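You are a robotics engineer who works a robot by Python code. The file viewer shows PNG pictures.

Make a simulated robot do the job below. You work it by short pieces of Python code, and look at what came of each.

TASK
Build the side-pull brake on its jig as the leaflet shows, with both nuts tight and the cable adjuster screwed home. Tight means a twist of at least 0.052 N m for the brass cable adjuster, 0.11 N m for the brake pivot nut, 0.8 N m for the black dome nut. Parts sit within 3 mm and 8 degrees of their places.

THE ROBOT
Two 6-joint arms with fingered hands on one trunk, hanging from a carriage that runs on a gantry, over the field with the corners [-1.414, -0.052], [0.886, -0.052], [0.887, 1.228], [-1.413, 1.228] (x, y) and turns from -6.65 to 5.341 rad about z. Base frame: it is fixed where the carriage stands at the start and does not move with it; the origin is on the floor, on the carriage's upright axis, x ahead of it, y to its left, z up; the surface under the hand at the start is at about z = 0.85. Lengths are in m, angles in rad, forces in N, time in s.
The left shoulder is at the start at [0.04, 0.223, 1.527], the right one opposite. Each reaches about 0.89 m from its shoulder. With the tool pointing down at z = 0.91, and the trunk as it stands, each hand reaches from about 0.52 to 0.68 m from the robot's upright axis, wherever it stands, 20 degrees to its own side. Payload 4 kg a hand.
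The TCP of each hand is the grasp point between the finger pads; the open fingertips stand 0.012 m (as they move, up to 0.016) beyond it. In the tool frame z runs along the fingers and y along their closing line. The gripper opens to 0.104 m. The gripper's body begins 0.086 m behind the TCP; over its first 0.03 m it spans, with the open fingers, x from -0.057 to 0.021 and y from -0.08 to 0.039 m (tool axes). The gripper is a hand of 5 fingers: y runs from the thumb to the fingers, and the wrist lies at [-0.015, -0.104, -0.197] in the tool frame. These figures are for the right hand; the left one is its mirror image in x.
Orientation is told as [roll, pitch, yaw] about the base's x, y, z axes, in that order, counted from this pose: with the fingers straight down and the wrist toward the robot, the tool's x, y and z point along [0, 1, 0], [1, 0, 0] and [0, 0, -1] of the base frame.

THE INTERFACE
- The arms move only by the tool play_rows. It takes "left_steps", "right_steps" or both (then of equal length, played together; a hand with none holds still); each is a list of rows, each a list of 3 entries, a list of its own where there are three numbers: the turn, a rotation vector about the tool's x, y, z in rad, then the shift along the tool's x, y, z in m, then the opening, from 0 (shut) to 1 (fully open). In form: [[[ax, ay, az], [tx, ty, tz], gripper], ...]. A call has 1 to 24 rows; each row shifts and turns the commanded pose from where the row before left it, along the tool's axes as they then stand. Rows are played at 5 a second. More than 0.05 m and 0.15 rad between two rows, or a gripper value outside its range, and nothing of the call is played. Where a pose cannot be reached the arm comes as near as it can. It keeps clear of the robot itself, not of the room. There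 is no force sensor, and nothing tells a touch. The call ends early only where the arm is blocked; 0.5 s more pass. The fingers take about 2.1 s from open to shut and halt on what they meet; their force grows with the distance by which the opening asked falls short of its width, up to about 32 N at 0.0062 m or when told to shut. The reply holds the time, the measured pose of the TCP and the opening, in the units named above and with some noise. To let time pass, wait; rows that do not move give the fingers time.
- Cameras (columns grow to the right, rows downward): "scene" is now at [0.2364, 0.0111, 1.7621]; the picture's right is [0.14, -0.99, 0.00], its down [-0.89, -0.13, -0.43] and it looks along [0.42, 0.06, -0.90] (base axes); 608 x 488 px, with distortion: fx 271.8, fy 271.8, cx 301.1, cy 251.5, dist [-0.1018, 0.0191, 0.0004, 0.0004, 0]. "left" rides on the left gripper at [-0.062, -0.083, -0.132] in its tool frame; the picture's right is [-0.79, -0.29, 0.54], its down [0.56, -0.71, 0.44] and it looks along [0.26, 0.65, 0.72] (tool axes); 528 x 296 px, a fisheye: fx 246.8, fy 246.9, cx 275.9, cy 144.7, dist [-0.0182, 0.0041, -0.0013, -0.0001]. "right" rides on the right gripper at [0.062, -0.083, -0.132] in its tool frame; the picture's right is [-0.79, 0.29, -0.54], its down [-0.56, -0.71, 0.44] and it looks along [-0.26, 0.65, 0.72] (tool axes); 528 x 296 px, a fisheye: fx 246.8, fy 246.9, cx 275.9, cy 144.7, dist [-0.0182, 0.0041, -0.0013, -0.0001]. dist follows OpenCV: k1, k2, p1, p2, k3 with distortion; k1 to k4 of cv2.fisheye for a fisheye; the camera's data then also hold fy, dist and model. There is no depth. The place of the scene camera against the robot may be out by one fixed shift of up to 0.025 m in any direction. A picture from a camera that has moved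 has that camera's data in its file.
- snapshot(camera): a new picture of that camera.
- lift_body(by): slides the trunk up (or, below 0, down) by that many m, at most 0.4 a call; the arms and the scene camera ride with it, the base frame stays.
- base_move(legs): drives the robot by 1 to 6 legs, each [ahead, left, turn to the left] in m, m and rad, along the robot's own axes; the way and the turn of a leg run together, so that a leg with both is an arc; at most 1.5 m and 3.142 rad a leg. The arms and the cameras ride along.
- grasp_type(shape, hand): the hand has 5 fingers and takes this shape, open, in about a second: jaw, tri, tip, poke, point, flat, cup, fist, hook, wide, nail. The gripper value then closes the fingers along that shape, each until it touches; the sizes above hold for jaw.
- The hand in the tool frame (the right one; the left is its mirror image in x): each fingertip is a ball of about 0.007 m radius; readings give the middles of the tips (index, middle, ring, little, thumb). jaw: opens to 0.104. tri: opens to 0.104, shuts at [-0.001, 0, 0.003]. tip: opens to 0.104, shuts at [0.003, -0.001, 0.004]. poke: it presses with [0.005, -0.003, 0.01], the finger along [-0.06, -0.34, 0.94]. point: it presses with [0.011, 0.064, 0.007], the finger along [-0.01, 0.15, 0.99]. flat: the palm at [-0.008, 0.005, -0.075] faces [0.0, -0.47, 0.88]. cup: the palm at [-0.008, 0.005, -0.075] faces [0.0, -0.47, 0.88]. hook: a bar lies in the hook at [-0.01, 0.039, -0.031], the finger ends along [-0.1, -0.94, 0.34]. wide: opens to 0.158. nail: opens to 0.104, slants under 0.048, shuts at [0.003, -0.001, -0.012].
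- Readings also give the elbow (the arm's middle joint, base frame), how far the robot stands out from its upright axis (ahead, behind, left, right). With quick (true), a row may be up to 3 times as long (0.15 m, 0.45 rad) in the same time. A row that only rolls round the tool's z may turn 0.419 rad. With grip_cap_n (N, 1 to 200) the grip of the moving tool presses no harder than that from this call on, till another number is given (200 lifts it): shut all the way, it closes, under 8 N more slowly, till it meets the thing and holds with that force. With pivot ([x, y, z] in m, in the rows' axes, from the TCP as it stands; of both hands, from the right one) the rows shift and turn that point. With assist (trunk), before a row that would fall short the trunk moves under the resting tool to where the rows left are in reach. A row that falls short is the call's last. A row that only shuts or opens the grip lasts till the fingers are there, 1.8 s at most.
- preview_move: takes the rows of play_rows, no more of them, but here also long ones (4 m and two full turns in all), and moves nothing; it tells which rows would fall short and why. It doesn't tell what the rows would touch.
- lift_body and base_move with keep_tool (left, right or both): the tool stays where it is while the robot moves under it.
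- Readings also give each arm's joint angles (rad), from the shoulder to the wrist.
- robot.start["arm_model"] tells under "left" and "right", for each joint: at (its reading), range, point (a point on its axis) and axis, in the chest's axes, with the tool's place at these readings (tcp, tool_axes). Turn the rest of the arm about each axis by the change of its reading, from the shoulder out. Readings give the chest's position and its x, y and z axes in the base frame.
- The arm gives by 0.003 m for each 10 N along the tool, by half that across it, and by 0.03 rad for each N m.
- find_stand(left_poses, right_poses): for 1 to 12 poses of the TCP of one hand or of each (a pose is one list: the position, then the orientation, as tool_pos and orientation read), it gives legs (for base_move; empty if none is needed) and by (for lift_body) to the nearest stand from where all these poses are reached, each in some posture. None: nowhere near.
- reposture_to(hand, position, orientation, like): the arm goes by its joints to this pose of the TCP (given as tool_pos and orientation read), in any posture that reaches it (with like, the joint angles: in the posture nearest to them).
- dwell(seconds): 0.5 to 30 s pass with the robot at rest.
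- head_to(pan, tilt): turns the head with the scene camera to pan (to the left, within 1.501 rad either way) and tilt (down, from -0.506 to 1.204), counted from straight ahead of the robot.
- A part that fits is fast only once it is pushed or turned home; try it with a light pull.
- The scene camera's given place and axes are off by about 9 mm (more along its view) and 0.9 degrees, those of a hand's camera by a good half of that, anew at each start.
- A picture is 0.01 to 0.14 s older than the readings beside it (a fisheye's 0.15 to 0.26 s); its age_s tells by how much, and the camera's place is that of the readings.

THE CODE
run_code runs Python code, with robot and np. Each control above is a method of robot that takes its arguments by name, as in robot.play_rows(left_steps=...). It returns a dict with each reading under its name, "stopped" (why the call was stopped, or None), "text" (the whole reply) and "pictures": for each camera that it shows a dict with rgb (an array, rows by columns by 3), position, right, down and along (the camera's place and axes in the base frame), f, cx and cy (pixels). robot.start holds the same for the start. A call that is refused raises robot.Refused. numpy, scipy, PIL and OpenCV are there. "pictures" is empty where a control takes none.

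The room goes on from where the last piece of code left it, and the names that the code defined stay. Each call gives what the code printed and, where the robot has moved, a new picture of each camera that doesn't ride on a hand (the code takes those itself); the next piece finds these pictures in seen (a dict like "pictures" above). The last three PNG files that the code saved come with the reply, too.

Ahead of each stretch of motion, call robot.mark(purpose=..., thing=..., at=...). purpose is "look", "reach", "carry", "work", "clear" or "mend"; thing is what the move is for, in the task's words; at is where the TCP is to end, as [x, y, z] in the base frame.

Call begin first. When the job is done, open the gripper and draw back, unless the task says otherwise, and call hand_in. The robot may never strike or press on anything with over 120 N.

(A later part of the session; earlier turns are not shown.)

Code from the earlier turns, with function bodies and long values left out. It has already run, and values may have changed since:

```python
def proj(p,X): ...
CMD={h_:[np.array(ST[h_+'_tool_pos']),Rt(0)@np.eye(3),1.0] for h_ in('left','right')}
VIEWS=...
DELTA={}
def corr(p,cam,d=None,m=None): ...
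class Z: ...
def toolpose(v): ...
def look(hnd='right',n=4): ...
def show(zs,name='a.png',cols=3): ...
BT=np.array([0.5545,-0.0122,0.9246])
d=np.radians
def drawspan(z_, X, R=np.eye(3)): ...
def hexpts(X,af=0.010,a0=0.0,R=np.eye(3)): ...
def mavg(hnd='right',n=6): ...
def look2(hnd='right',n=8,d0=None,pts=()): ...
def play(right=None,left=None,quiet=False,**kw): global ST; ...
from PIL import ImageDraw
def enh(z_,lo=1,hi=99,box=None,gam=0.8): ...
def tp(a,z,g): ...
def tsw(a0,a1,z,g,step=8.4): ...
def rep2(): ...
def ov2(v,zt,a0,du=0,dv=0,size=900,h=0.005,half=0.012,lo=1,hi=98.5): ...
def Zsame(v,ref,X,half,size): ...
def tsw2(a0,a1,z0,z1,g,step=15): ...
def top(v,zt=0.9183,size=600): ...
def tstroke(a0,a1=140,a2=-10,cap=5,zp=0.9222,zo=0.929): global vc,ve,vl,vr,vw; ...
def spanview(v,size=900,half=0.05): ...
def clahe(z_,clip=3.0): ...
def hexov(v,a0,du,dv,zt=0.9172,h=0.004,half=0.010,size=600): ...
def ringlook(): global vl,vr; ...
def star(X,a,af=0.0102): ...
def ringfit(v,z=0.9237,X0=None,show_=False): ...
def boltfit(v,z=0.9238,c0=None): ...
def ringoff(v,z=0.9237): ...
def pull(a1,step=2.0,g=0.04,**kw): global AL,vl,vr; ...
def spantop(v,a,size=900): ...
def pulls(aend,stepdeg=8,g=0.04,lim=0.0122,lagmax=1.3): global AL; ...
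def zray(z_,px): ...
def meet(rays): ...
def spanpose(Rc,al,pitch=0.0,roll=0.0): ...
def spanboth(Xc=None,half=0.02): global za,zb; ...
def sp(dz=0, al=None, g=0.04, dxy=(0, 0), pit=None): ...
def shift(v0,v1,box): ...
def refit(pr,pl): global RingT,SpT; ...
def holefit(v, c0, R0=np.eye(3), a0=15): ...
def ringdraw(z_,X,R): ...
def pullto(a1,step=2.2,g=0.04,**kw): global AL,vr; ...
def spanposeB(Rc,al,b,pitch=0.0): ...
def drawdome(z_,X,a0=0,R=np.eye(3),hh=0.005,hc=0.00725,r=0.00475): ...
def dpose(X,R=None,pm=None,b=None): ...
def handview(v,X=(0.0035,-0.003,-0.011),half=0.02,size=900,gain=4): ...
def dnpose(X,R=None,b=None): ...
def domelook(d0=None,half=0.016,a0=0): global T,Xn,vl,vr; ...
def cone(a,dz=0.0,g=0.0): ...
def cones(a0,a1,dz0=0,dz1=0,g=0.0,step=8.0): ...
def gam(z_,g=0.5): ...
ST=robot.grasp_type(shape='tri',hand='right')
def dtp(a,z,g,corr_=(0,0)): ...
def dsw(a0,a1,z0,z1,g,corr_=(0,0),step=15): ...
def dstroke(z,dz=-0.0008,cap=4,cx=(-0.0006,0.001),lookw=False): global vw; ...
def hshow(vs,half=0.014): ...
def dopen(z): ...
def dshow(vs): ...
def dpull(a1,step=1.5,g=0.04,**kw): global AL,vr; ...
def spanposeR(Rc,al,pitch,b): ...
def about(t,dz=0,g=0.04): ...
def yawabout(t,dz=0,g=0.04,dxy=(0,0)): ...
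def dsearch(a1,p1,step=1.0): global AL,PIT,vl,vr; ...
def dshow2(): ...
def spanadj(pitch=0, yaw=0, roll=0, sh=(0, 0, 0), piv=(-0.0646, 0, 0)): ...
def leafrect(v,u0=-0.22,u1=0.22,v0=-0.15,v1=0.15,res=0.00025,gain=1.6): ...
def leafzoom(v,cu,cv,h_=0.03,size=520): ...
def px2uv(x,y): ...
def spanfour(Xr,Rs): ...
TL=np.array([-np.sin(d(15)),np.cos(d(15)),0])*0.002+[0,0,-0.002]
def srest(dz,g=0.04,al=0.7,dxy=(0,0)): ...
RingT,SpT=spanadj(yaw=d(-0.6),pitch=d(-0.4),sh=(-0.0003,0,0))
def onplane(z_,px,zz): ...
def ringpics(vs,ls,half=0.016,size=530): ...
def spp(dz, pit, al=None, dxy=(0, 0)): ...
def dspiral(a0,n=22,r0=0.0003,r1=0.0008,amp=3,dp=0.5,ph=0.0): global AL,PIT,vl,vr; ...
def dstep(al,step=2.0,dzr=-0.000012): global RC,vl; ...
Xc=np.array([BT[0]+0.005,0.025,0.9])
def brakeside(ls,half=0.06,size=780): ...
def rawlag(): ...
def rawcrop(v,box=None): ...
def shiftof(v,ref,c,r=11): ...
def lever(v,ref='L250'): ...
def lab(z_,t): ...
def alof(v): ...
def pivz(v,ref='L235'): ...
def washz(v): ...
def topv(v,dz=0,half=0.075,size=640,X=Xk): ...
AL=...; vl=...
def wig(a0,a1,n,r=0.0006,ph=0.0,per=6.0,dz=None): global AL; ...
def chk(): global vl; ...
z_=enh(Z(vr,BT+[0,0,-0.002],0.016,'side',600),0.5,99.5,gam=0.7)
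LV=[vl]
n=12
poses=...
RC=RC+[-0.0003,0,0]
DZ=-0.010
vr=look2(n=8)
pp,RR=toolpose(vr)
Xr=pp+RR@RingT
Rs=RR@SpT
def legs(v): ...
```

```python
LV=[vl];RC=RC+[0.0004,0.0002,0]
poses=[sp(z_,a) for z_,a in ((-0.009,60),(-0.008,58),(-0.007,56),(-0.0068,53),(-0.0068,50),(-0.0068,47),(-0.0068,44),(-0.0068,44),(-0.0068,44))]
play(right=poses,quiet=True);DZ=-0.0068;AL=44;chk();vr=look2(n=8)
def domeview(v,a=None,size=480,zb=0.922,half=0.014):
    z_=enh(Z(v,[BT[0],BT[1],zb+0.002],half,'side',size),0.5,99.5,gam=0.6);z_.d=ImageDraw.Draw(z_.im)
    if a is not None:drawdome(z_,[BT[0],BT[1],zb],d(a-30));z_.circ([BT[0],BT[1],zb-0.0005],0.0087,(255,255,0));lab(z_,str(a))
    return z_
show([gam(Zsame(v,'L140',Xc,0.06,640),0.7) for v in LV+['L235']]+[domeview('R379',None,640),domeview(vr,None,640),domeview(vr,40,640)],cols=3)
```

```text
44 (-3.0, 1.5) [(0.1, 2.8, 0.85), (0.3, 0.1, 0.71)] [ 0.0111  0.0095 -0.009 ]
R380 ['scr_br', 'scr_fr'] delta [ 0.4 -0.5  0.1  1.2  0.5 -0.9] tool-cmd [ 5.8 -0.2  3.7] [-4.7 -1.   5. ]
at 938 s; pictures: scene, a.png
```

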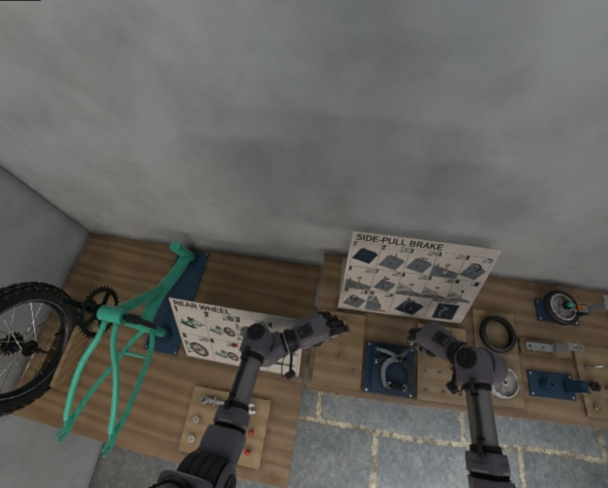

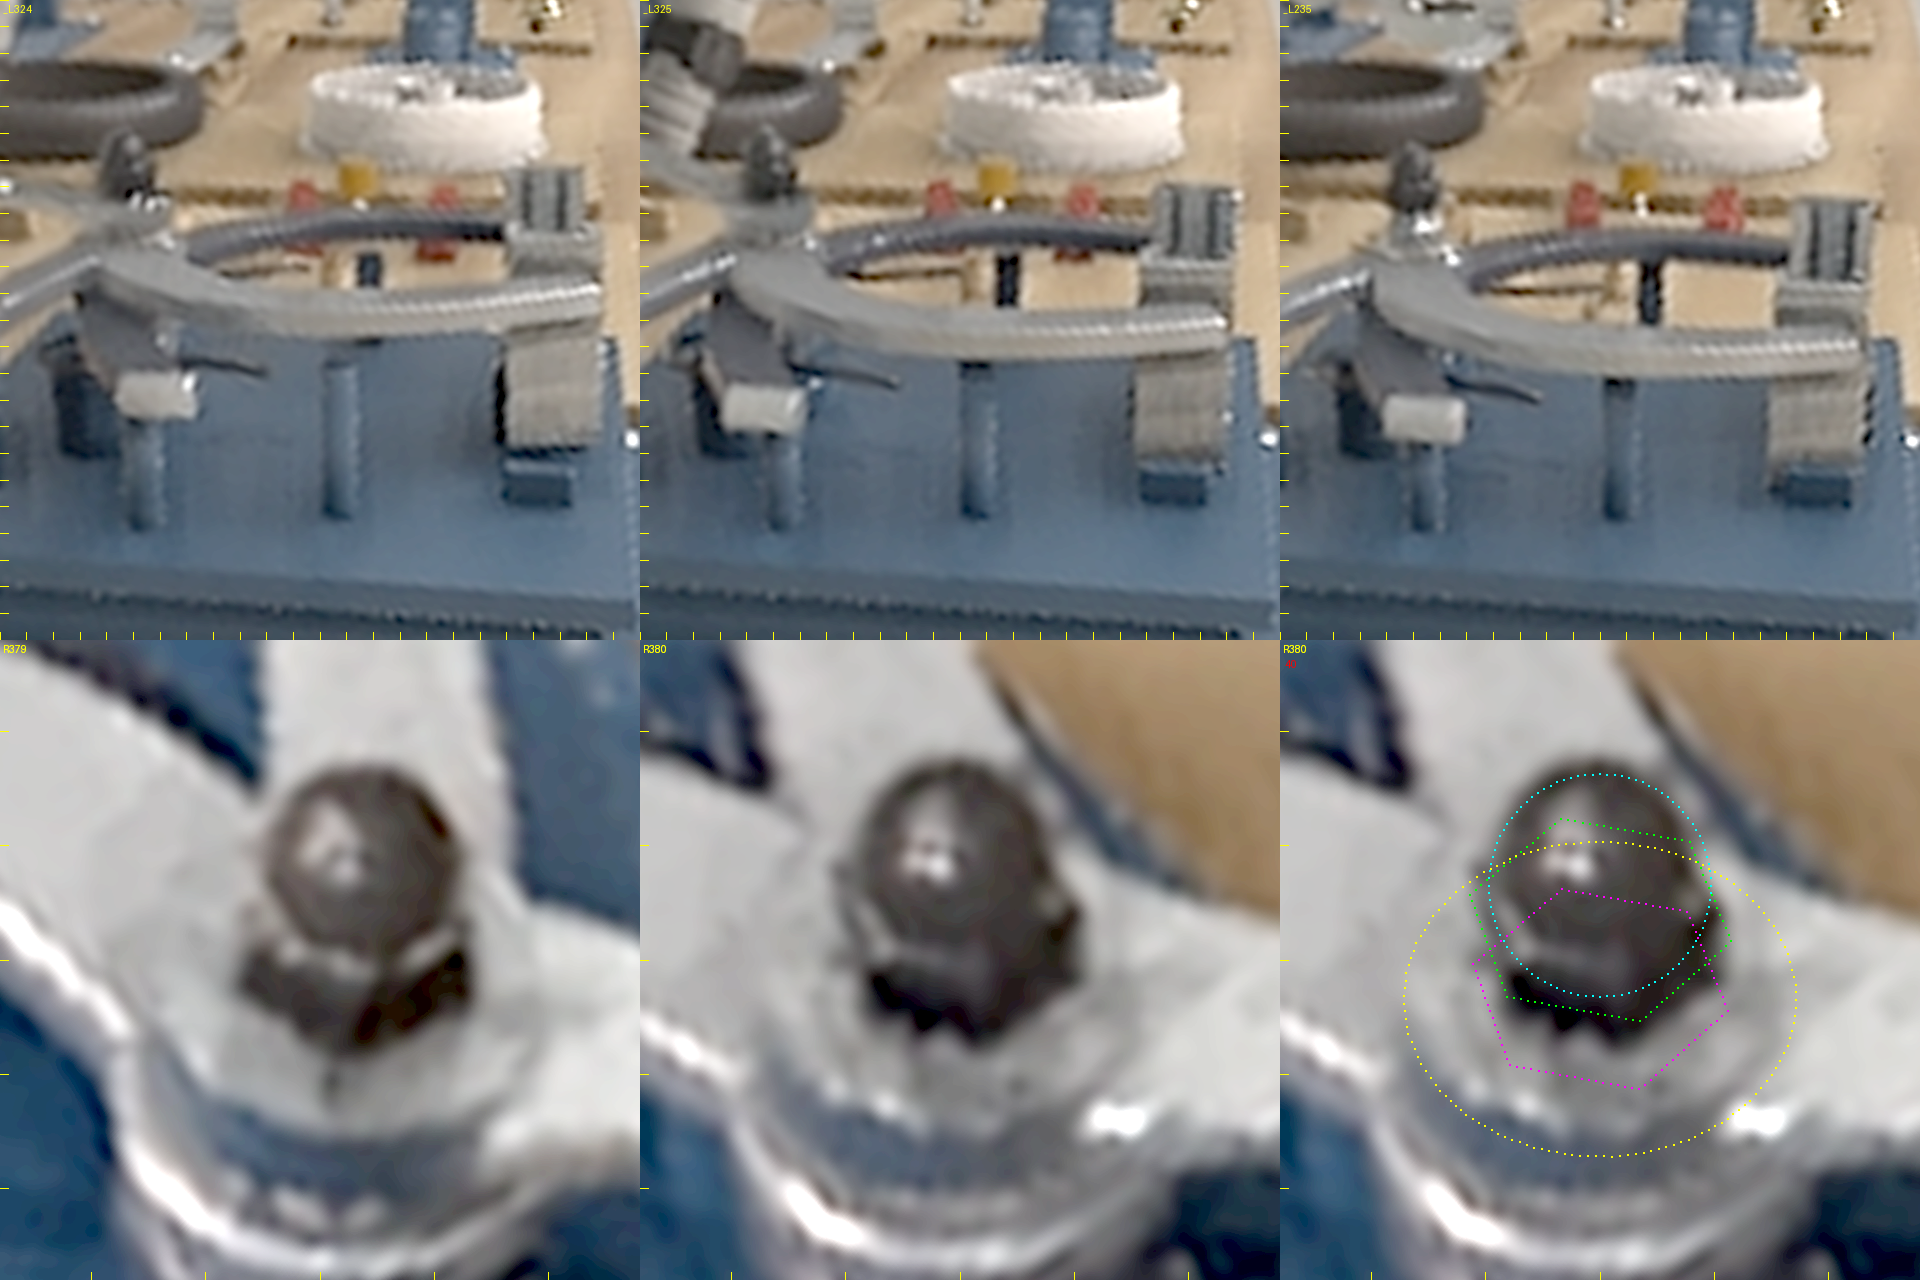

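```python
LV=[vl]
play(right=[sp(DZ,44,pit=d(1)),sp(DZ,44,pit=d(2)),sp(DZ,44,pit=d(3))]+[sp(DZ,44,pit=d(3))]*2,quiet=True);PIT=d(3);h_=chk()
RV=[]
for a in (41,38,35):
    if h_<1.3:break
    wig(AL,a,4,r=0.0005,per=4.0);h_=chk()
vr=look2(n=8)
show([gam(Zsame(v,'L140',Xc,0.06,640),0.7) for v in LV+['L235']]+[domeview(vr,None,640),domeview(vr,35,640)],cols=3)
```

```text
44 (-3.5, 2.3) [(1.0, 2.6, 0.84), (0.7, 0.1, 0.7)] [ 0.0116  0.0095 -0.009 ]
41 (-4.3, 2.8) [(1.3, 2.3, 0.9), (0.7, 0.3, 0.71)] [ 0.0116  0.0091 -0.009 ]
38 (-4.5, 2.9) [(2.6, 2.8, 0.79), (1.2, 0.1, 0.71)] [ 0.0116  0.0091 -0.009 ]
35 (-4.2, 3.8) [(3.0, 2.6, 0.81), (2.1, 0.7, 0.7)] [ 0.0116  0.0098 -0.009 ]
R381 ['scr_br', 'scr_fr'] delta [-0.7 -0.1  0.   0.2 -1.6 -0.3] tool-cmd [ 5.4 -0.9  3.4] [-9.5  3.5  1. ]
at 943 s; pictures: scene, a.png
```

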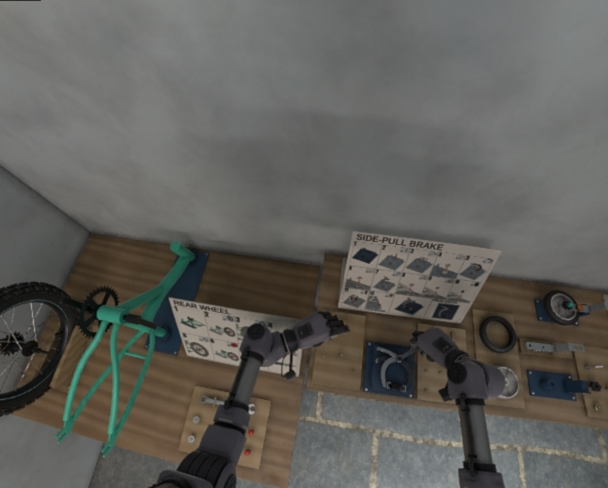

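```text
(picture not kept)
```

```python
LV=[vl];RV=[vr];RC=RC+[0.0004,-0.0002,0]
def give():
    pp,RR=toolpose(vr);m=mavg(n=4)[0];e=((pp-CMD['right'][0])*1000+m)/2;t=np.array([-np.sin(d(AL)),np.cos(d(AL))]);u=np.array([np.cos(d(AL)),np.sin(d(AL))])
    b=np.array([np.interp(AL,[-45,-30,-8,20,60],[3.0,3.7,4.6,4.8,4.9]),np.interp(AL,[-45,-30,-8,20,60],[-2,-1.4,-1.0,-0.4,0.4])])
    print('    give t %.2f r %.2f z %.1f'%(-(e[:2]-b)@t,(e[:2]-b)@u,e[2]));return -(e[:2]-b)@t
for a in (31,28,25,22):
    play(right=[sp(DZ,(a+AL)/2)]+[sp(DZ,a)]*3,quiet=True);AL=a;h_=chk();vr=look2(n=10);RV.append(vr);g_=give()
    if h_<1.3 or g_>1.6:break
show([gam(Zsame(v,'L140',Xc,0.06,400),0.7) for v in LV]+[domeview(v,None,400) for v in RV]+[domeview(v,34,400) for v in RV],cols=len(LV))
```

```text
31 (-4.2, 3.6) [(1.6, 2.5, 0.88), (2.6, 0.2, 0.63)] [ 0.0116  0.0098 -0.009 ]
R382 ['scr_br', 'scr_fr'] delta [ 0.2 -0.2  0.5  0.5 -0.2 -1.2] tool-cmd [ 5.1 -1.1  3.3] [-7.6  2.2  1.5]
    give t 0.69 r -0.50 z 3.9
28 (-4.2, 3.4) [(3.0, 2.5, 0.75), (2.6, 0.2, 0.64)] [ 0.0116  0.0098 -0.009 ]
R383 ['scr_br', 'scr_fr'] delta [ 0.4 -0.   0.2  0.   0.4 -0.7] tool-cmd [ 5.4 -1.8  3.1] [-9.8 -0.6  0.7]
    give t 1.87 r -0.36 z 3.5
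at 945 s; pictures: scene, a.png
```

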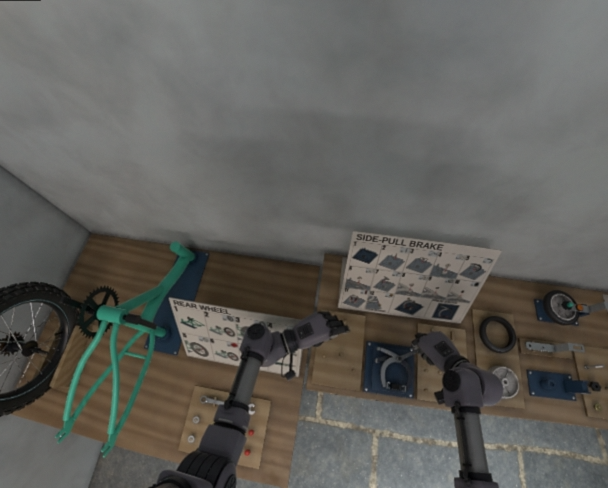

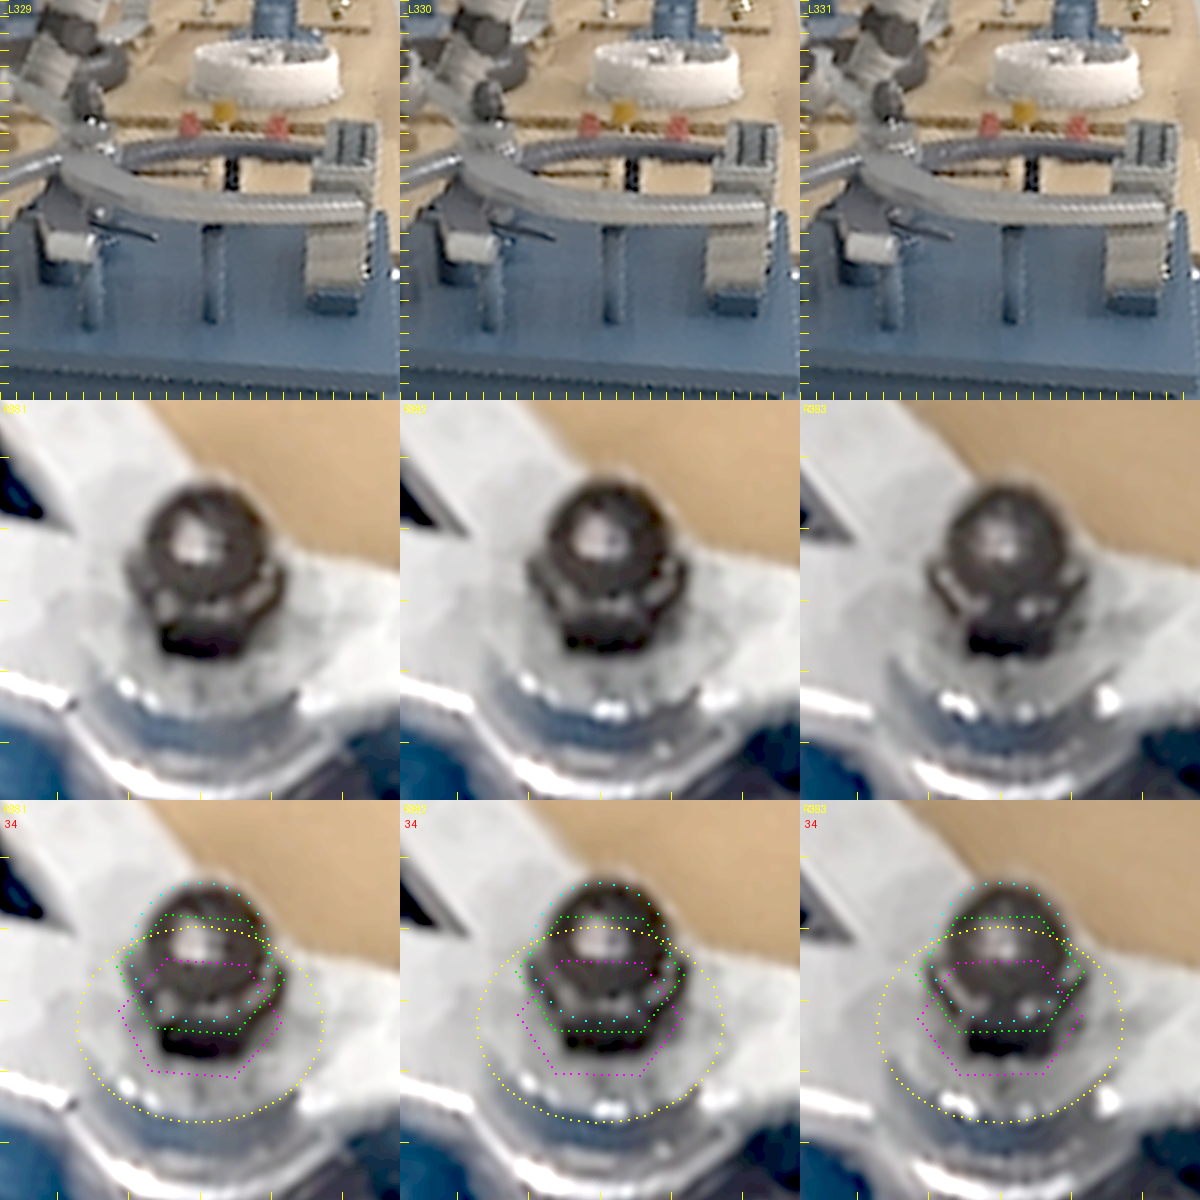

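```python
LV=[vl];RV=[vr]
for a in (25,22,19):
    play(right=[sp(DZ,(a+AL)/2)]+[sp(DZ,a)]*3,quiet=True);AL=a;h_=chk();vr=look2(n=10);RV.append(vr);g_=give()
    if h_<1.3 or g_>2.2:break
show([gam(Zsame(v,'L140',Xc,0.06,480),0.7) for v in LV]+[domeview(v,None,480) for v in RV]+[domeview(v,34,480) for v in RV],cols=len(LV))
pp,RR=toolpose(vr);Xr=pp+RR@RingT;Rs=RR@SpT
show([drawspan(gam(Z(vr,Xr+Rs@[-0.03,0,0],0.045,'side',800),0.8),Xr,Rs),drawspan(gam(Zsame(vl,'L140',Xr+Rs@[-0.03,0,0],0.045,800),0.8),Xr+TL,Rs)],name='b.png',cols=2)
```

```text
25 (-3.9, 2.9) [(3.0, 2.5, 0.86), (3.0, 0.2, 0.64)] [ 0.0116  0.0098 -0.009 ]
R384 ['scr_br', 'scr_fr'] delta [-0.1 -0.3 -0.   0.7 -0.6 -0.6] tool-cmd [ 5.3 -0.9  3.4] [-3.6 -3.1  8. ]
    give t 0.32 r -0.07 z 3.7
22 (-3.9, 2.6) [(3.0, 2.5, 0.85), (1.5, 4.5, 0.65)] [ 0.0116  0.0098 -0.009 ]
R385 ['scr_br', 'scr_fl'] delta [ 0.3  0.  -0.1  0.   0.2 -1. ] tool-cmd [ 5.5 -1.3  3.9] [-4.8  4.2  1.1]
    give t 1.22 r 0.26 z 4.4
19 (-3.7, 2.7) [(3.0, 2.5, 0.87), (2.1, 4.5, 0.56)] [ 0.0111  0.0092 -0.0103]
R386 ['scr_br', 'scr_fl'] delta [-0.1  0.1  0.3  0.  -0.2 -0.8] tool-cmd [ 5.8 -1.9  3.3] [-5.7  1.8  5.9]
    give t 1.63 r 0.50 z 3.6
at 948 s; pictures: scene, a.png, b.png
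```

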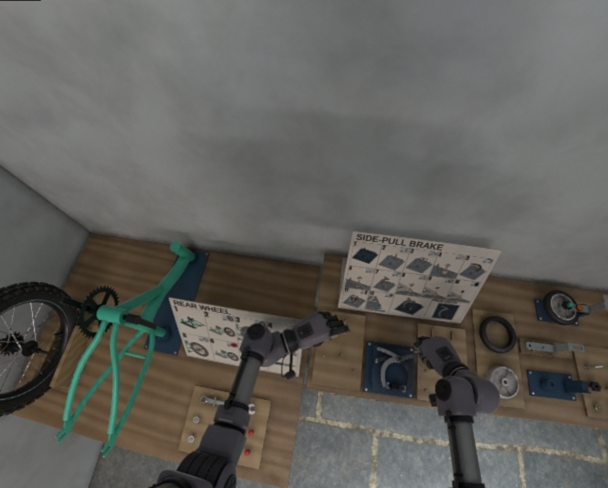

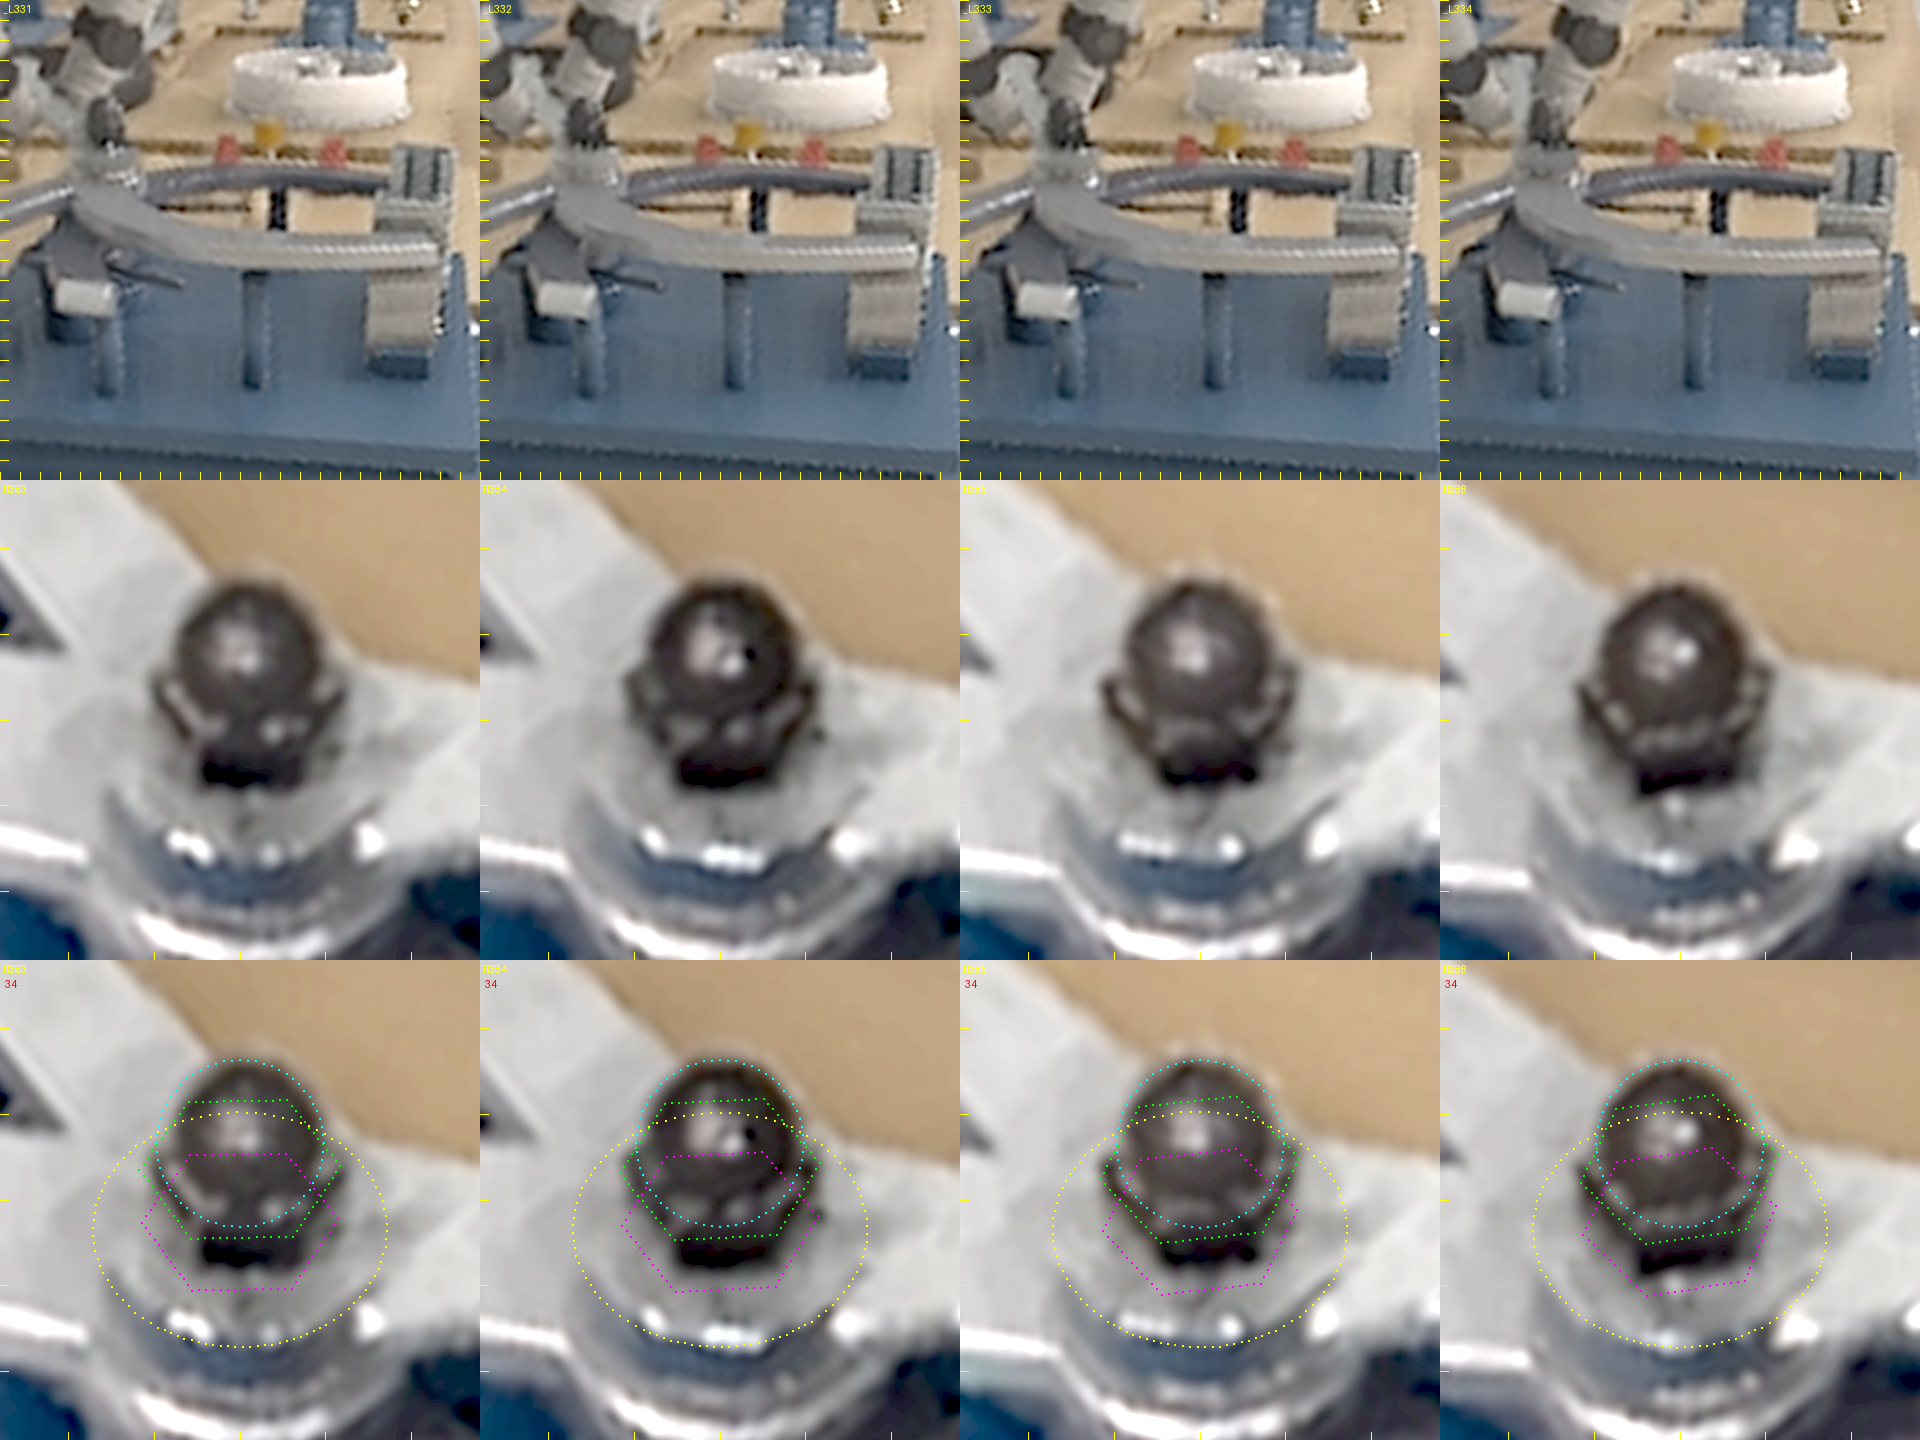

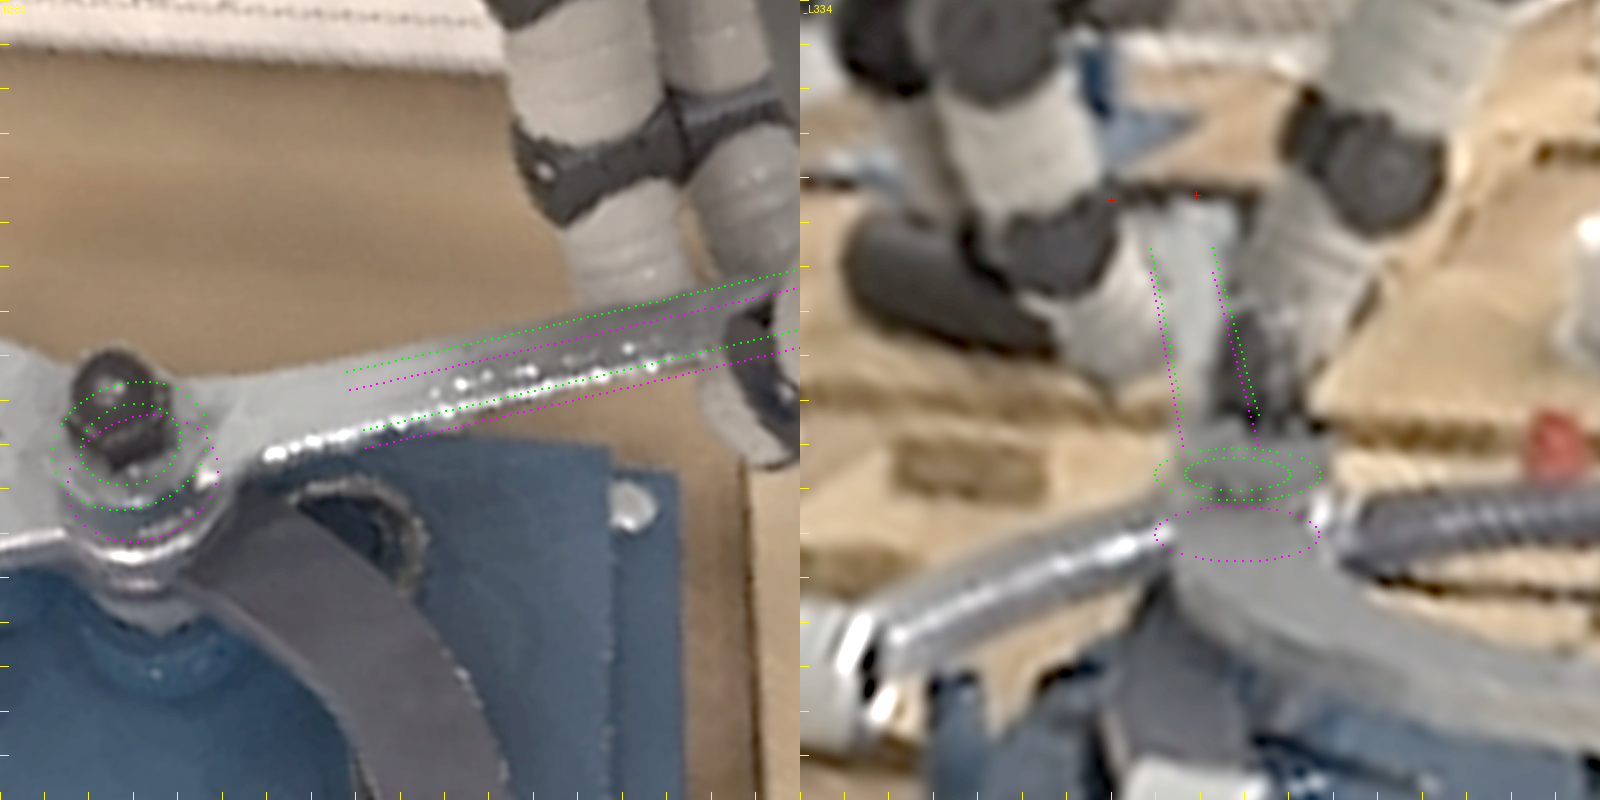

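```python
Xk=np.array([BT[0],BT[1],0.8914])
zs=[]
for v in ('R386','R385','R384','R369'):zs.append(enh(Z(v,Xk,0.014,'top',480),0.5,90,gam=0.7))
for v in ('R386','R385','R384','R369'):
    z_=enh(Z(v,Xk,0.014,'top',480),0.5,90,gam=0.7);z_.d=ImageDraw.Draw(z_.im);z_.line(hexpts(Xk,0.0135,d(30)),(255,0,0));z_.circ(Xk,0.0108,(255,255,0));zs.append(z_)
for v in ('R324','R325','R262','R263'):zs.append(enh(Z(v,Xk,0.014,'top',480),0.5,90,gam=0.7))
for v in ('R365','R366','R367','R362'):
    z_=enh(Z(v,Xk,0.014,'top',480),0.5,90,gam=0.7);z_.d=ImageDraw.Draw(z_.im);z_.line(hexpts(Xk,0.0135,d(30)),(255,0,0));z_.circ(Xk,0.0108,(255,255,0));zs.append(z_)
show(zs,cols=4)
```

```text
at 948 s; pictures: a.png
```

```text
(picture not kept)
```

```python
Xs=np.array([0.39,-0.115,0.869]);c_=[]
for k,(cam,p) in list(VIEWS.items()):
    if k[0] in 'R' and k[1:].isdigit():
        q=corr(p,cam,DELTA[k]) if k in DELTA else p;dd=Xs+[-0.06,0,0]-np.array(q['position'])
        u_=np.array(proj(q,(Xs+[-0.06,0,0])[None])).ravel()
        if np.linalg.norm(dd)<0.26 and 10<u_[0]<518 and 10<u_[1]<286:c_.append(k)
print(c_)
sel=c_[::max(1,len(c_)//12)][:12]
zs=[gam(Z(v,Xs,0.09,'top',480),0.7) for v in sel]
Xk=np.array([BT[0],BT[1],0.892])
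for v in ('R18','R19','R21','R28'):
    z_=enh(Z(v,Xk,0.014,'top',480),0.5,99,gam=0.7);z_.d=ImageDraw.Draw(z_.im);z_.line(hexpts(Xk,0.0135,d(30)),(255,0,0));zs.append(z_)
show(zs,cols=4)
```

```text
['R3', 'R74', 'R75', 'R76', 'R77', 'R78', 'R79', 'R80', 'R81', 'R82', 'R85', 'R86', 'R87', 'R112', 'R113', 'R114', 'R115', 'R116', 'R117', 'R118', 'R119', 'R120', 'R121', 'R122', 'R180', 'R181', 'R182', 'R183', 'R219', 'R220', 'R249', 'R250', 'R251', 'R300', 'R301', 'R302', 'R303', 'R304']
at 948 s; pictures: a.png
```

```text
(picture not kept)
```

```python
robot.mark(purpose='mend',thing='pivot nut tight, bolt back into its pocket',at=list(sp(DZ,-20)[0]))
def collarview(v,size=400):
    Xk=np.array([BT[0],BT[1],0.8914]);z_=enh(Z(v,Xk+[0,0.004,0],0.014,'top',size),0.5,90,gam=0.7);z_.d=ImageDraw.Draw(z_.im);z_.line(hexpts(Xk,0.0135,d(30)),(255,0,0));return z_
LV=[];RV=[]
for a in (14,9,4,-1):
    play(right=[sp(DZ,AL+(a-AL)*f) for f in (0.33,0.67,1,1,1)],quiet=True);AL=a;h_=chk();vr=look2(n=10);RV.append(vr);g_=give()
    if h_<1.3 or g_>2.4:break
show([gam(Zsame(v,'L140',Xc,0.06,480),0.7) for v in LV]+[domeview(v,None,480) for v in RV]+[domeview(v,34,480) for v in RV]+[collarview(v,480) for v in RV],cols=len(LV))
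```

```text
14 (-3.3, 2.6) [(1.8, 2.2, 0.85), (3.0, -0.9, 0.51)] [ 0.0111  0.0092 -0.0103]
R387 ['scr_br', 'scr_fl'] delta [-0.1  0.1  0.9  0.4 -0.1 -1.3] tool-cmd [ 5.6 -1.6  3.6] [-7.  -1.4  3.4]
    give t 1.08 r 0.30 z 4.2
9 (-3.2, 2.9) [(1.5, 2.1, 0.83), (3.0, -0.5, 0.48)] [ 0.0111  0.0092 -0.0103]
R388 ['scr_br', 'scr_fl'] delta [-0.3 -0.1  0.5  0.6 -0.9 -1.1] tool-cmd [ 5.2 -2.4  2.2] [-8.5 -5.4  3.5]
    give t 1.31 r -0.02 z 2.8
4 (-3.2, 2.8) [(2.5, 2.3, 0.85), (3.0, 4.5, 0.59)] [ 0.0111  0.0092 -0.0103]
R389 ['scr_fl'] delta [-0.3 -0.1 -0.1  0.2 -0.6  0.1] tool-cmd [ 4.8 -2.1  3.4] [-8.9  0.8  4.4]
    give t 1.06 r -0.07 z 3.3
-1 (-3.3, 1.9) [(1.9, 2.2, 0.84), (2.8, 1.0, 0.59)] [ 0.0111  0.0092 -0.0103]
R390 ['scr_bl', 'scr_fl'] delta [ 0.9  0.6 -3.  -0.9 -1.2 -1. ] tool-cmd [ 3.4 -2.   2.8] [-8.6 -0.6 -2.2]
    give t 0.70 r -0.59 z 3.3
at 952 s; pictures: scene, a.png
```

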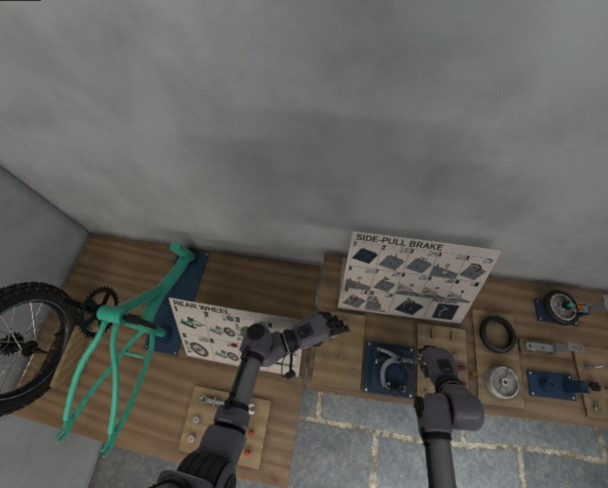

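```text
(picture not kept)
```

```python
LV=[];RV=[];RC=RC+[-0.0002,-0.0007,0]
for a in (-9,-17,-24,-30):
    play(right=[sp(DZ,AL+(a-AL)*f) for f in (0.25,0.5,0.75,1,1,1)],quiet=True);AL=a;h_=chk();vr=look2(n=10);RV.append(vr);g_=give()
    if h_<1.3 or g_>2.2:break
show([gam(Zsame(v,'L140',Xc,0.06,480),0.7) for v in LV]+[domeview(v,None,480) for v in RV]+[domeview(v,34,480) for v in RV]+[collarview(v,480) for v in RV],cols=len(LV))
```

```text
-9 (-3.4, 1.8) [(1.8, 2.1, 0.83), (2.9, 0.1, 0.66)] [ 0.0111  0.0087 -0.0093]
R391 ['scr_bl', 'scr_fl'] delta [ 0.4  0.2 -1.5 -0.2 -0.6 -0.5] tool-cmd [ 3.6 -3.3  2.9] [-10.7  -1.1   6.7]
    give t 2.13 r -0.47 z 3.2
-17 (-3.4, 1.4) [(1.9, 2.2, 0.85), (2.8, 1.6, 0.72)] [ 0.0111  0.0087 -0.0093]
R392 ['scr_bl', 'scr_fl'] delta [ 0.1  0.  -0.5  0.3 -1.  -1.5] tool-cmd [ 3.3 -2.8  3.3] [-7.6  1.5  2.5]
    give t 1.47 r -0.66 z 4.0
-24 (-3.2, 0.4) [(3.0, 2.4, 0.87), (3.0, 0.5, 0.74)] [ 0.0111  0.0087 -0.0093]
R393 ['scr_bl', 'scr_fl'] delta [ 0.   0.4  0.8 -0.8 -0.  -0.9] tool-cmd [ 3.1 -2.6  3.3] [-6.1  4.6  4.4]
    give t 1.34 r 0.09 z 3.7
-30 (-3.3, 0.2) [(1.5, 2.3, 0.86), (2.3, 0.5, 0.72)] [ 0.0111  0.0087 -0.0095]
R394 ['scr_bl', 'scr_fl', 'scr_fr'] delta [-0.1  1.1  1.4 -1.8 -1.2 -0.3] tool-cmd [ 2.6 -3.4  2.1] [-6.7 -0.2  7.6]
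    give t 1.20 r 0.45 z 2.2
at 957 s; pictures: scene, a.png
```

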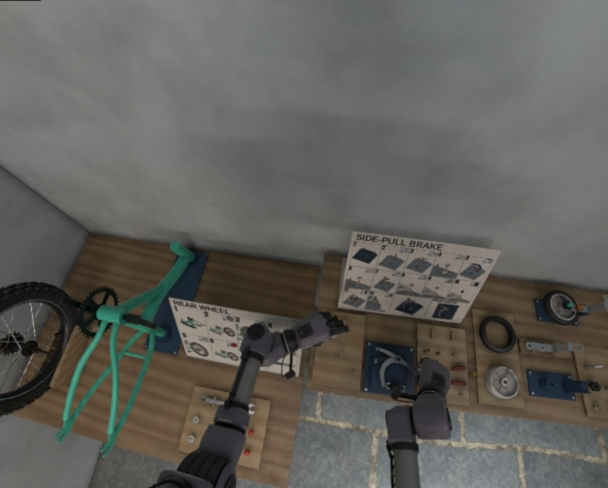

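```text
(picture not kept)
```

```python
LV=[];RV=[]
for a in (-35,-39,-43,-46):
    play(right=[sp(DZ,AL+(a-AL)*f) for f in (0.5,1,1,1)],quiet=True);AL=a;h_=chk();vr=look2(n=10);RV.append(vr);g_=give()
    if h_<1.3 or g_>2.6:break
show([gam(Zsame(v,'L140',Xc,0.06,480),0.7) for v in LV]+[domeview(v,None,480) for v in RV]+[domeview(v,34,480) for v in RV]+[collarview(v,480) for v in RV],cols=len(LV))
pp,RR=toolpose(vr);Xr=pp+RR@RingT;Rs=RR@SpT
show([drawspan(gam(Z(vr,Xr+Rs@[-0.03,0,0],0.045,'side',800),0.8),Xr,Rs),drawspan(gam(Zsame(vl,'L140',Xr+Rs@[-0.03,0,0],0.045,800),0.8),Xr+TL,Rs)],name='b.png',cols=2)
```

```text
-35 (-3.2, 0.1) [(1.5, 2.6, 0.88), (2.3, 0.8, 0.71)] [ 0.0111  0.0087 -0.0095]
R395 ['scr_bl', 'scr_fl'] delta [-0.1  0.1 -0.1 -0.1 -0.9 -1.4] tool-cmd [ 2.4 -2.7  3.3] [-7.4  3.2  4. ]
    give t 1.09 r -0.45 z 4.0
-39 (-3.2, -0.3) [(2.2, 2.8, 0.87), (2.2, 0.2, 0.73)] [ 0.0111  0.0087 -0.0087]
R396 ['scr_bl', 'scr_fl'] delta [ 0.3  0.6 -0.1 -1.2 -0.3 -1.8] tool-cmd [ 2.4 -2.9  3.8] [-8.1  1.8  6. ]
    give t 0.99 r 0.42 z 4.6
-43 (-3.0, -0.4) [(2.0, 2.9, 0.87), (2.4, 0.5, 0.73)] [ 0.0111  0.0087 -0.0087]
R397 ['scr_bl'] delta [-0.2  0.4 -0.2 -0.9 -0.4  0.2] tool-cmd [ 2.1 -2.9  3.8] [-9.1  3.   4.5]
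    give t 0.88 r 0.15 z 3.7
-46 (-3.3, -0.5) [(2.3, 2.8, 0.86), (2.1, 0.2, 0.74)] [ 0.0111  0.0087 -0.0087]
R398 ['scr_bl'] delta [-0.7  0.5 -0.3 -1.2 -1.2  0.6] tool-cmd [ 2.5 -1.6  4.3] [-1.9 -3.5  1.4]
    give t -0.74 r -0.67 z 4.0
at 961 s; pictures: scene, a.png, b.png
```

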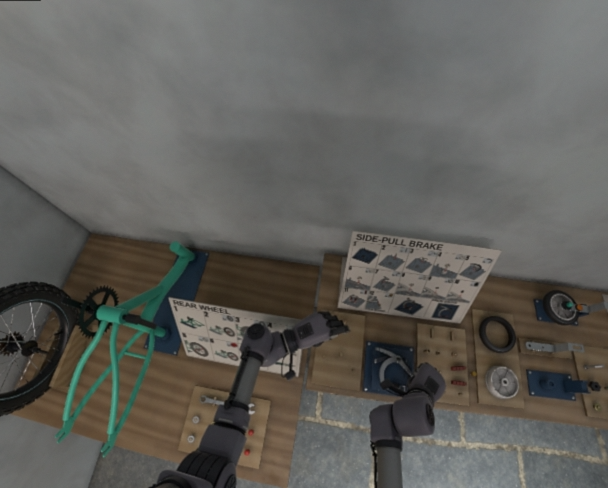

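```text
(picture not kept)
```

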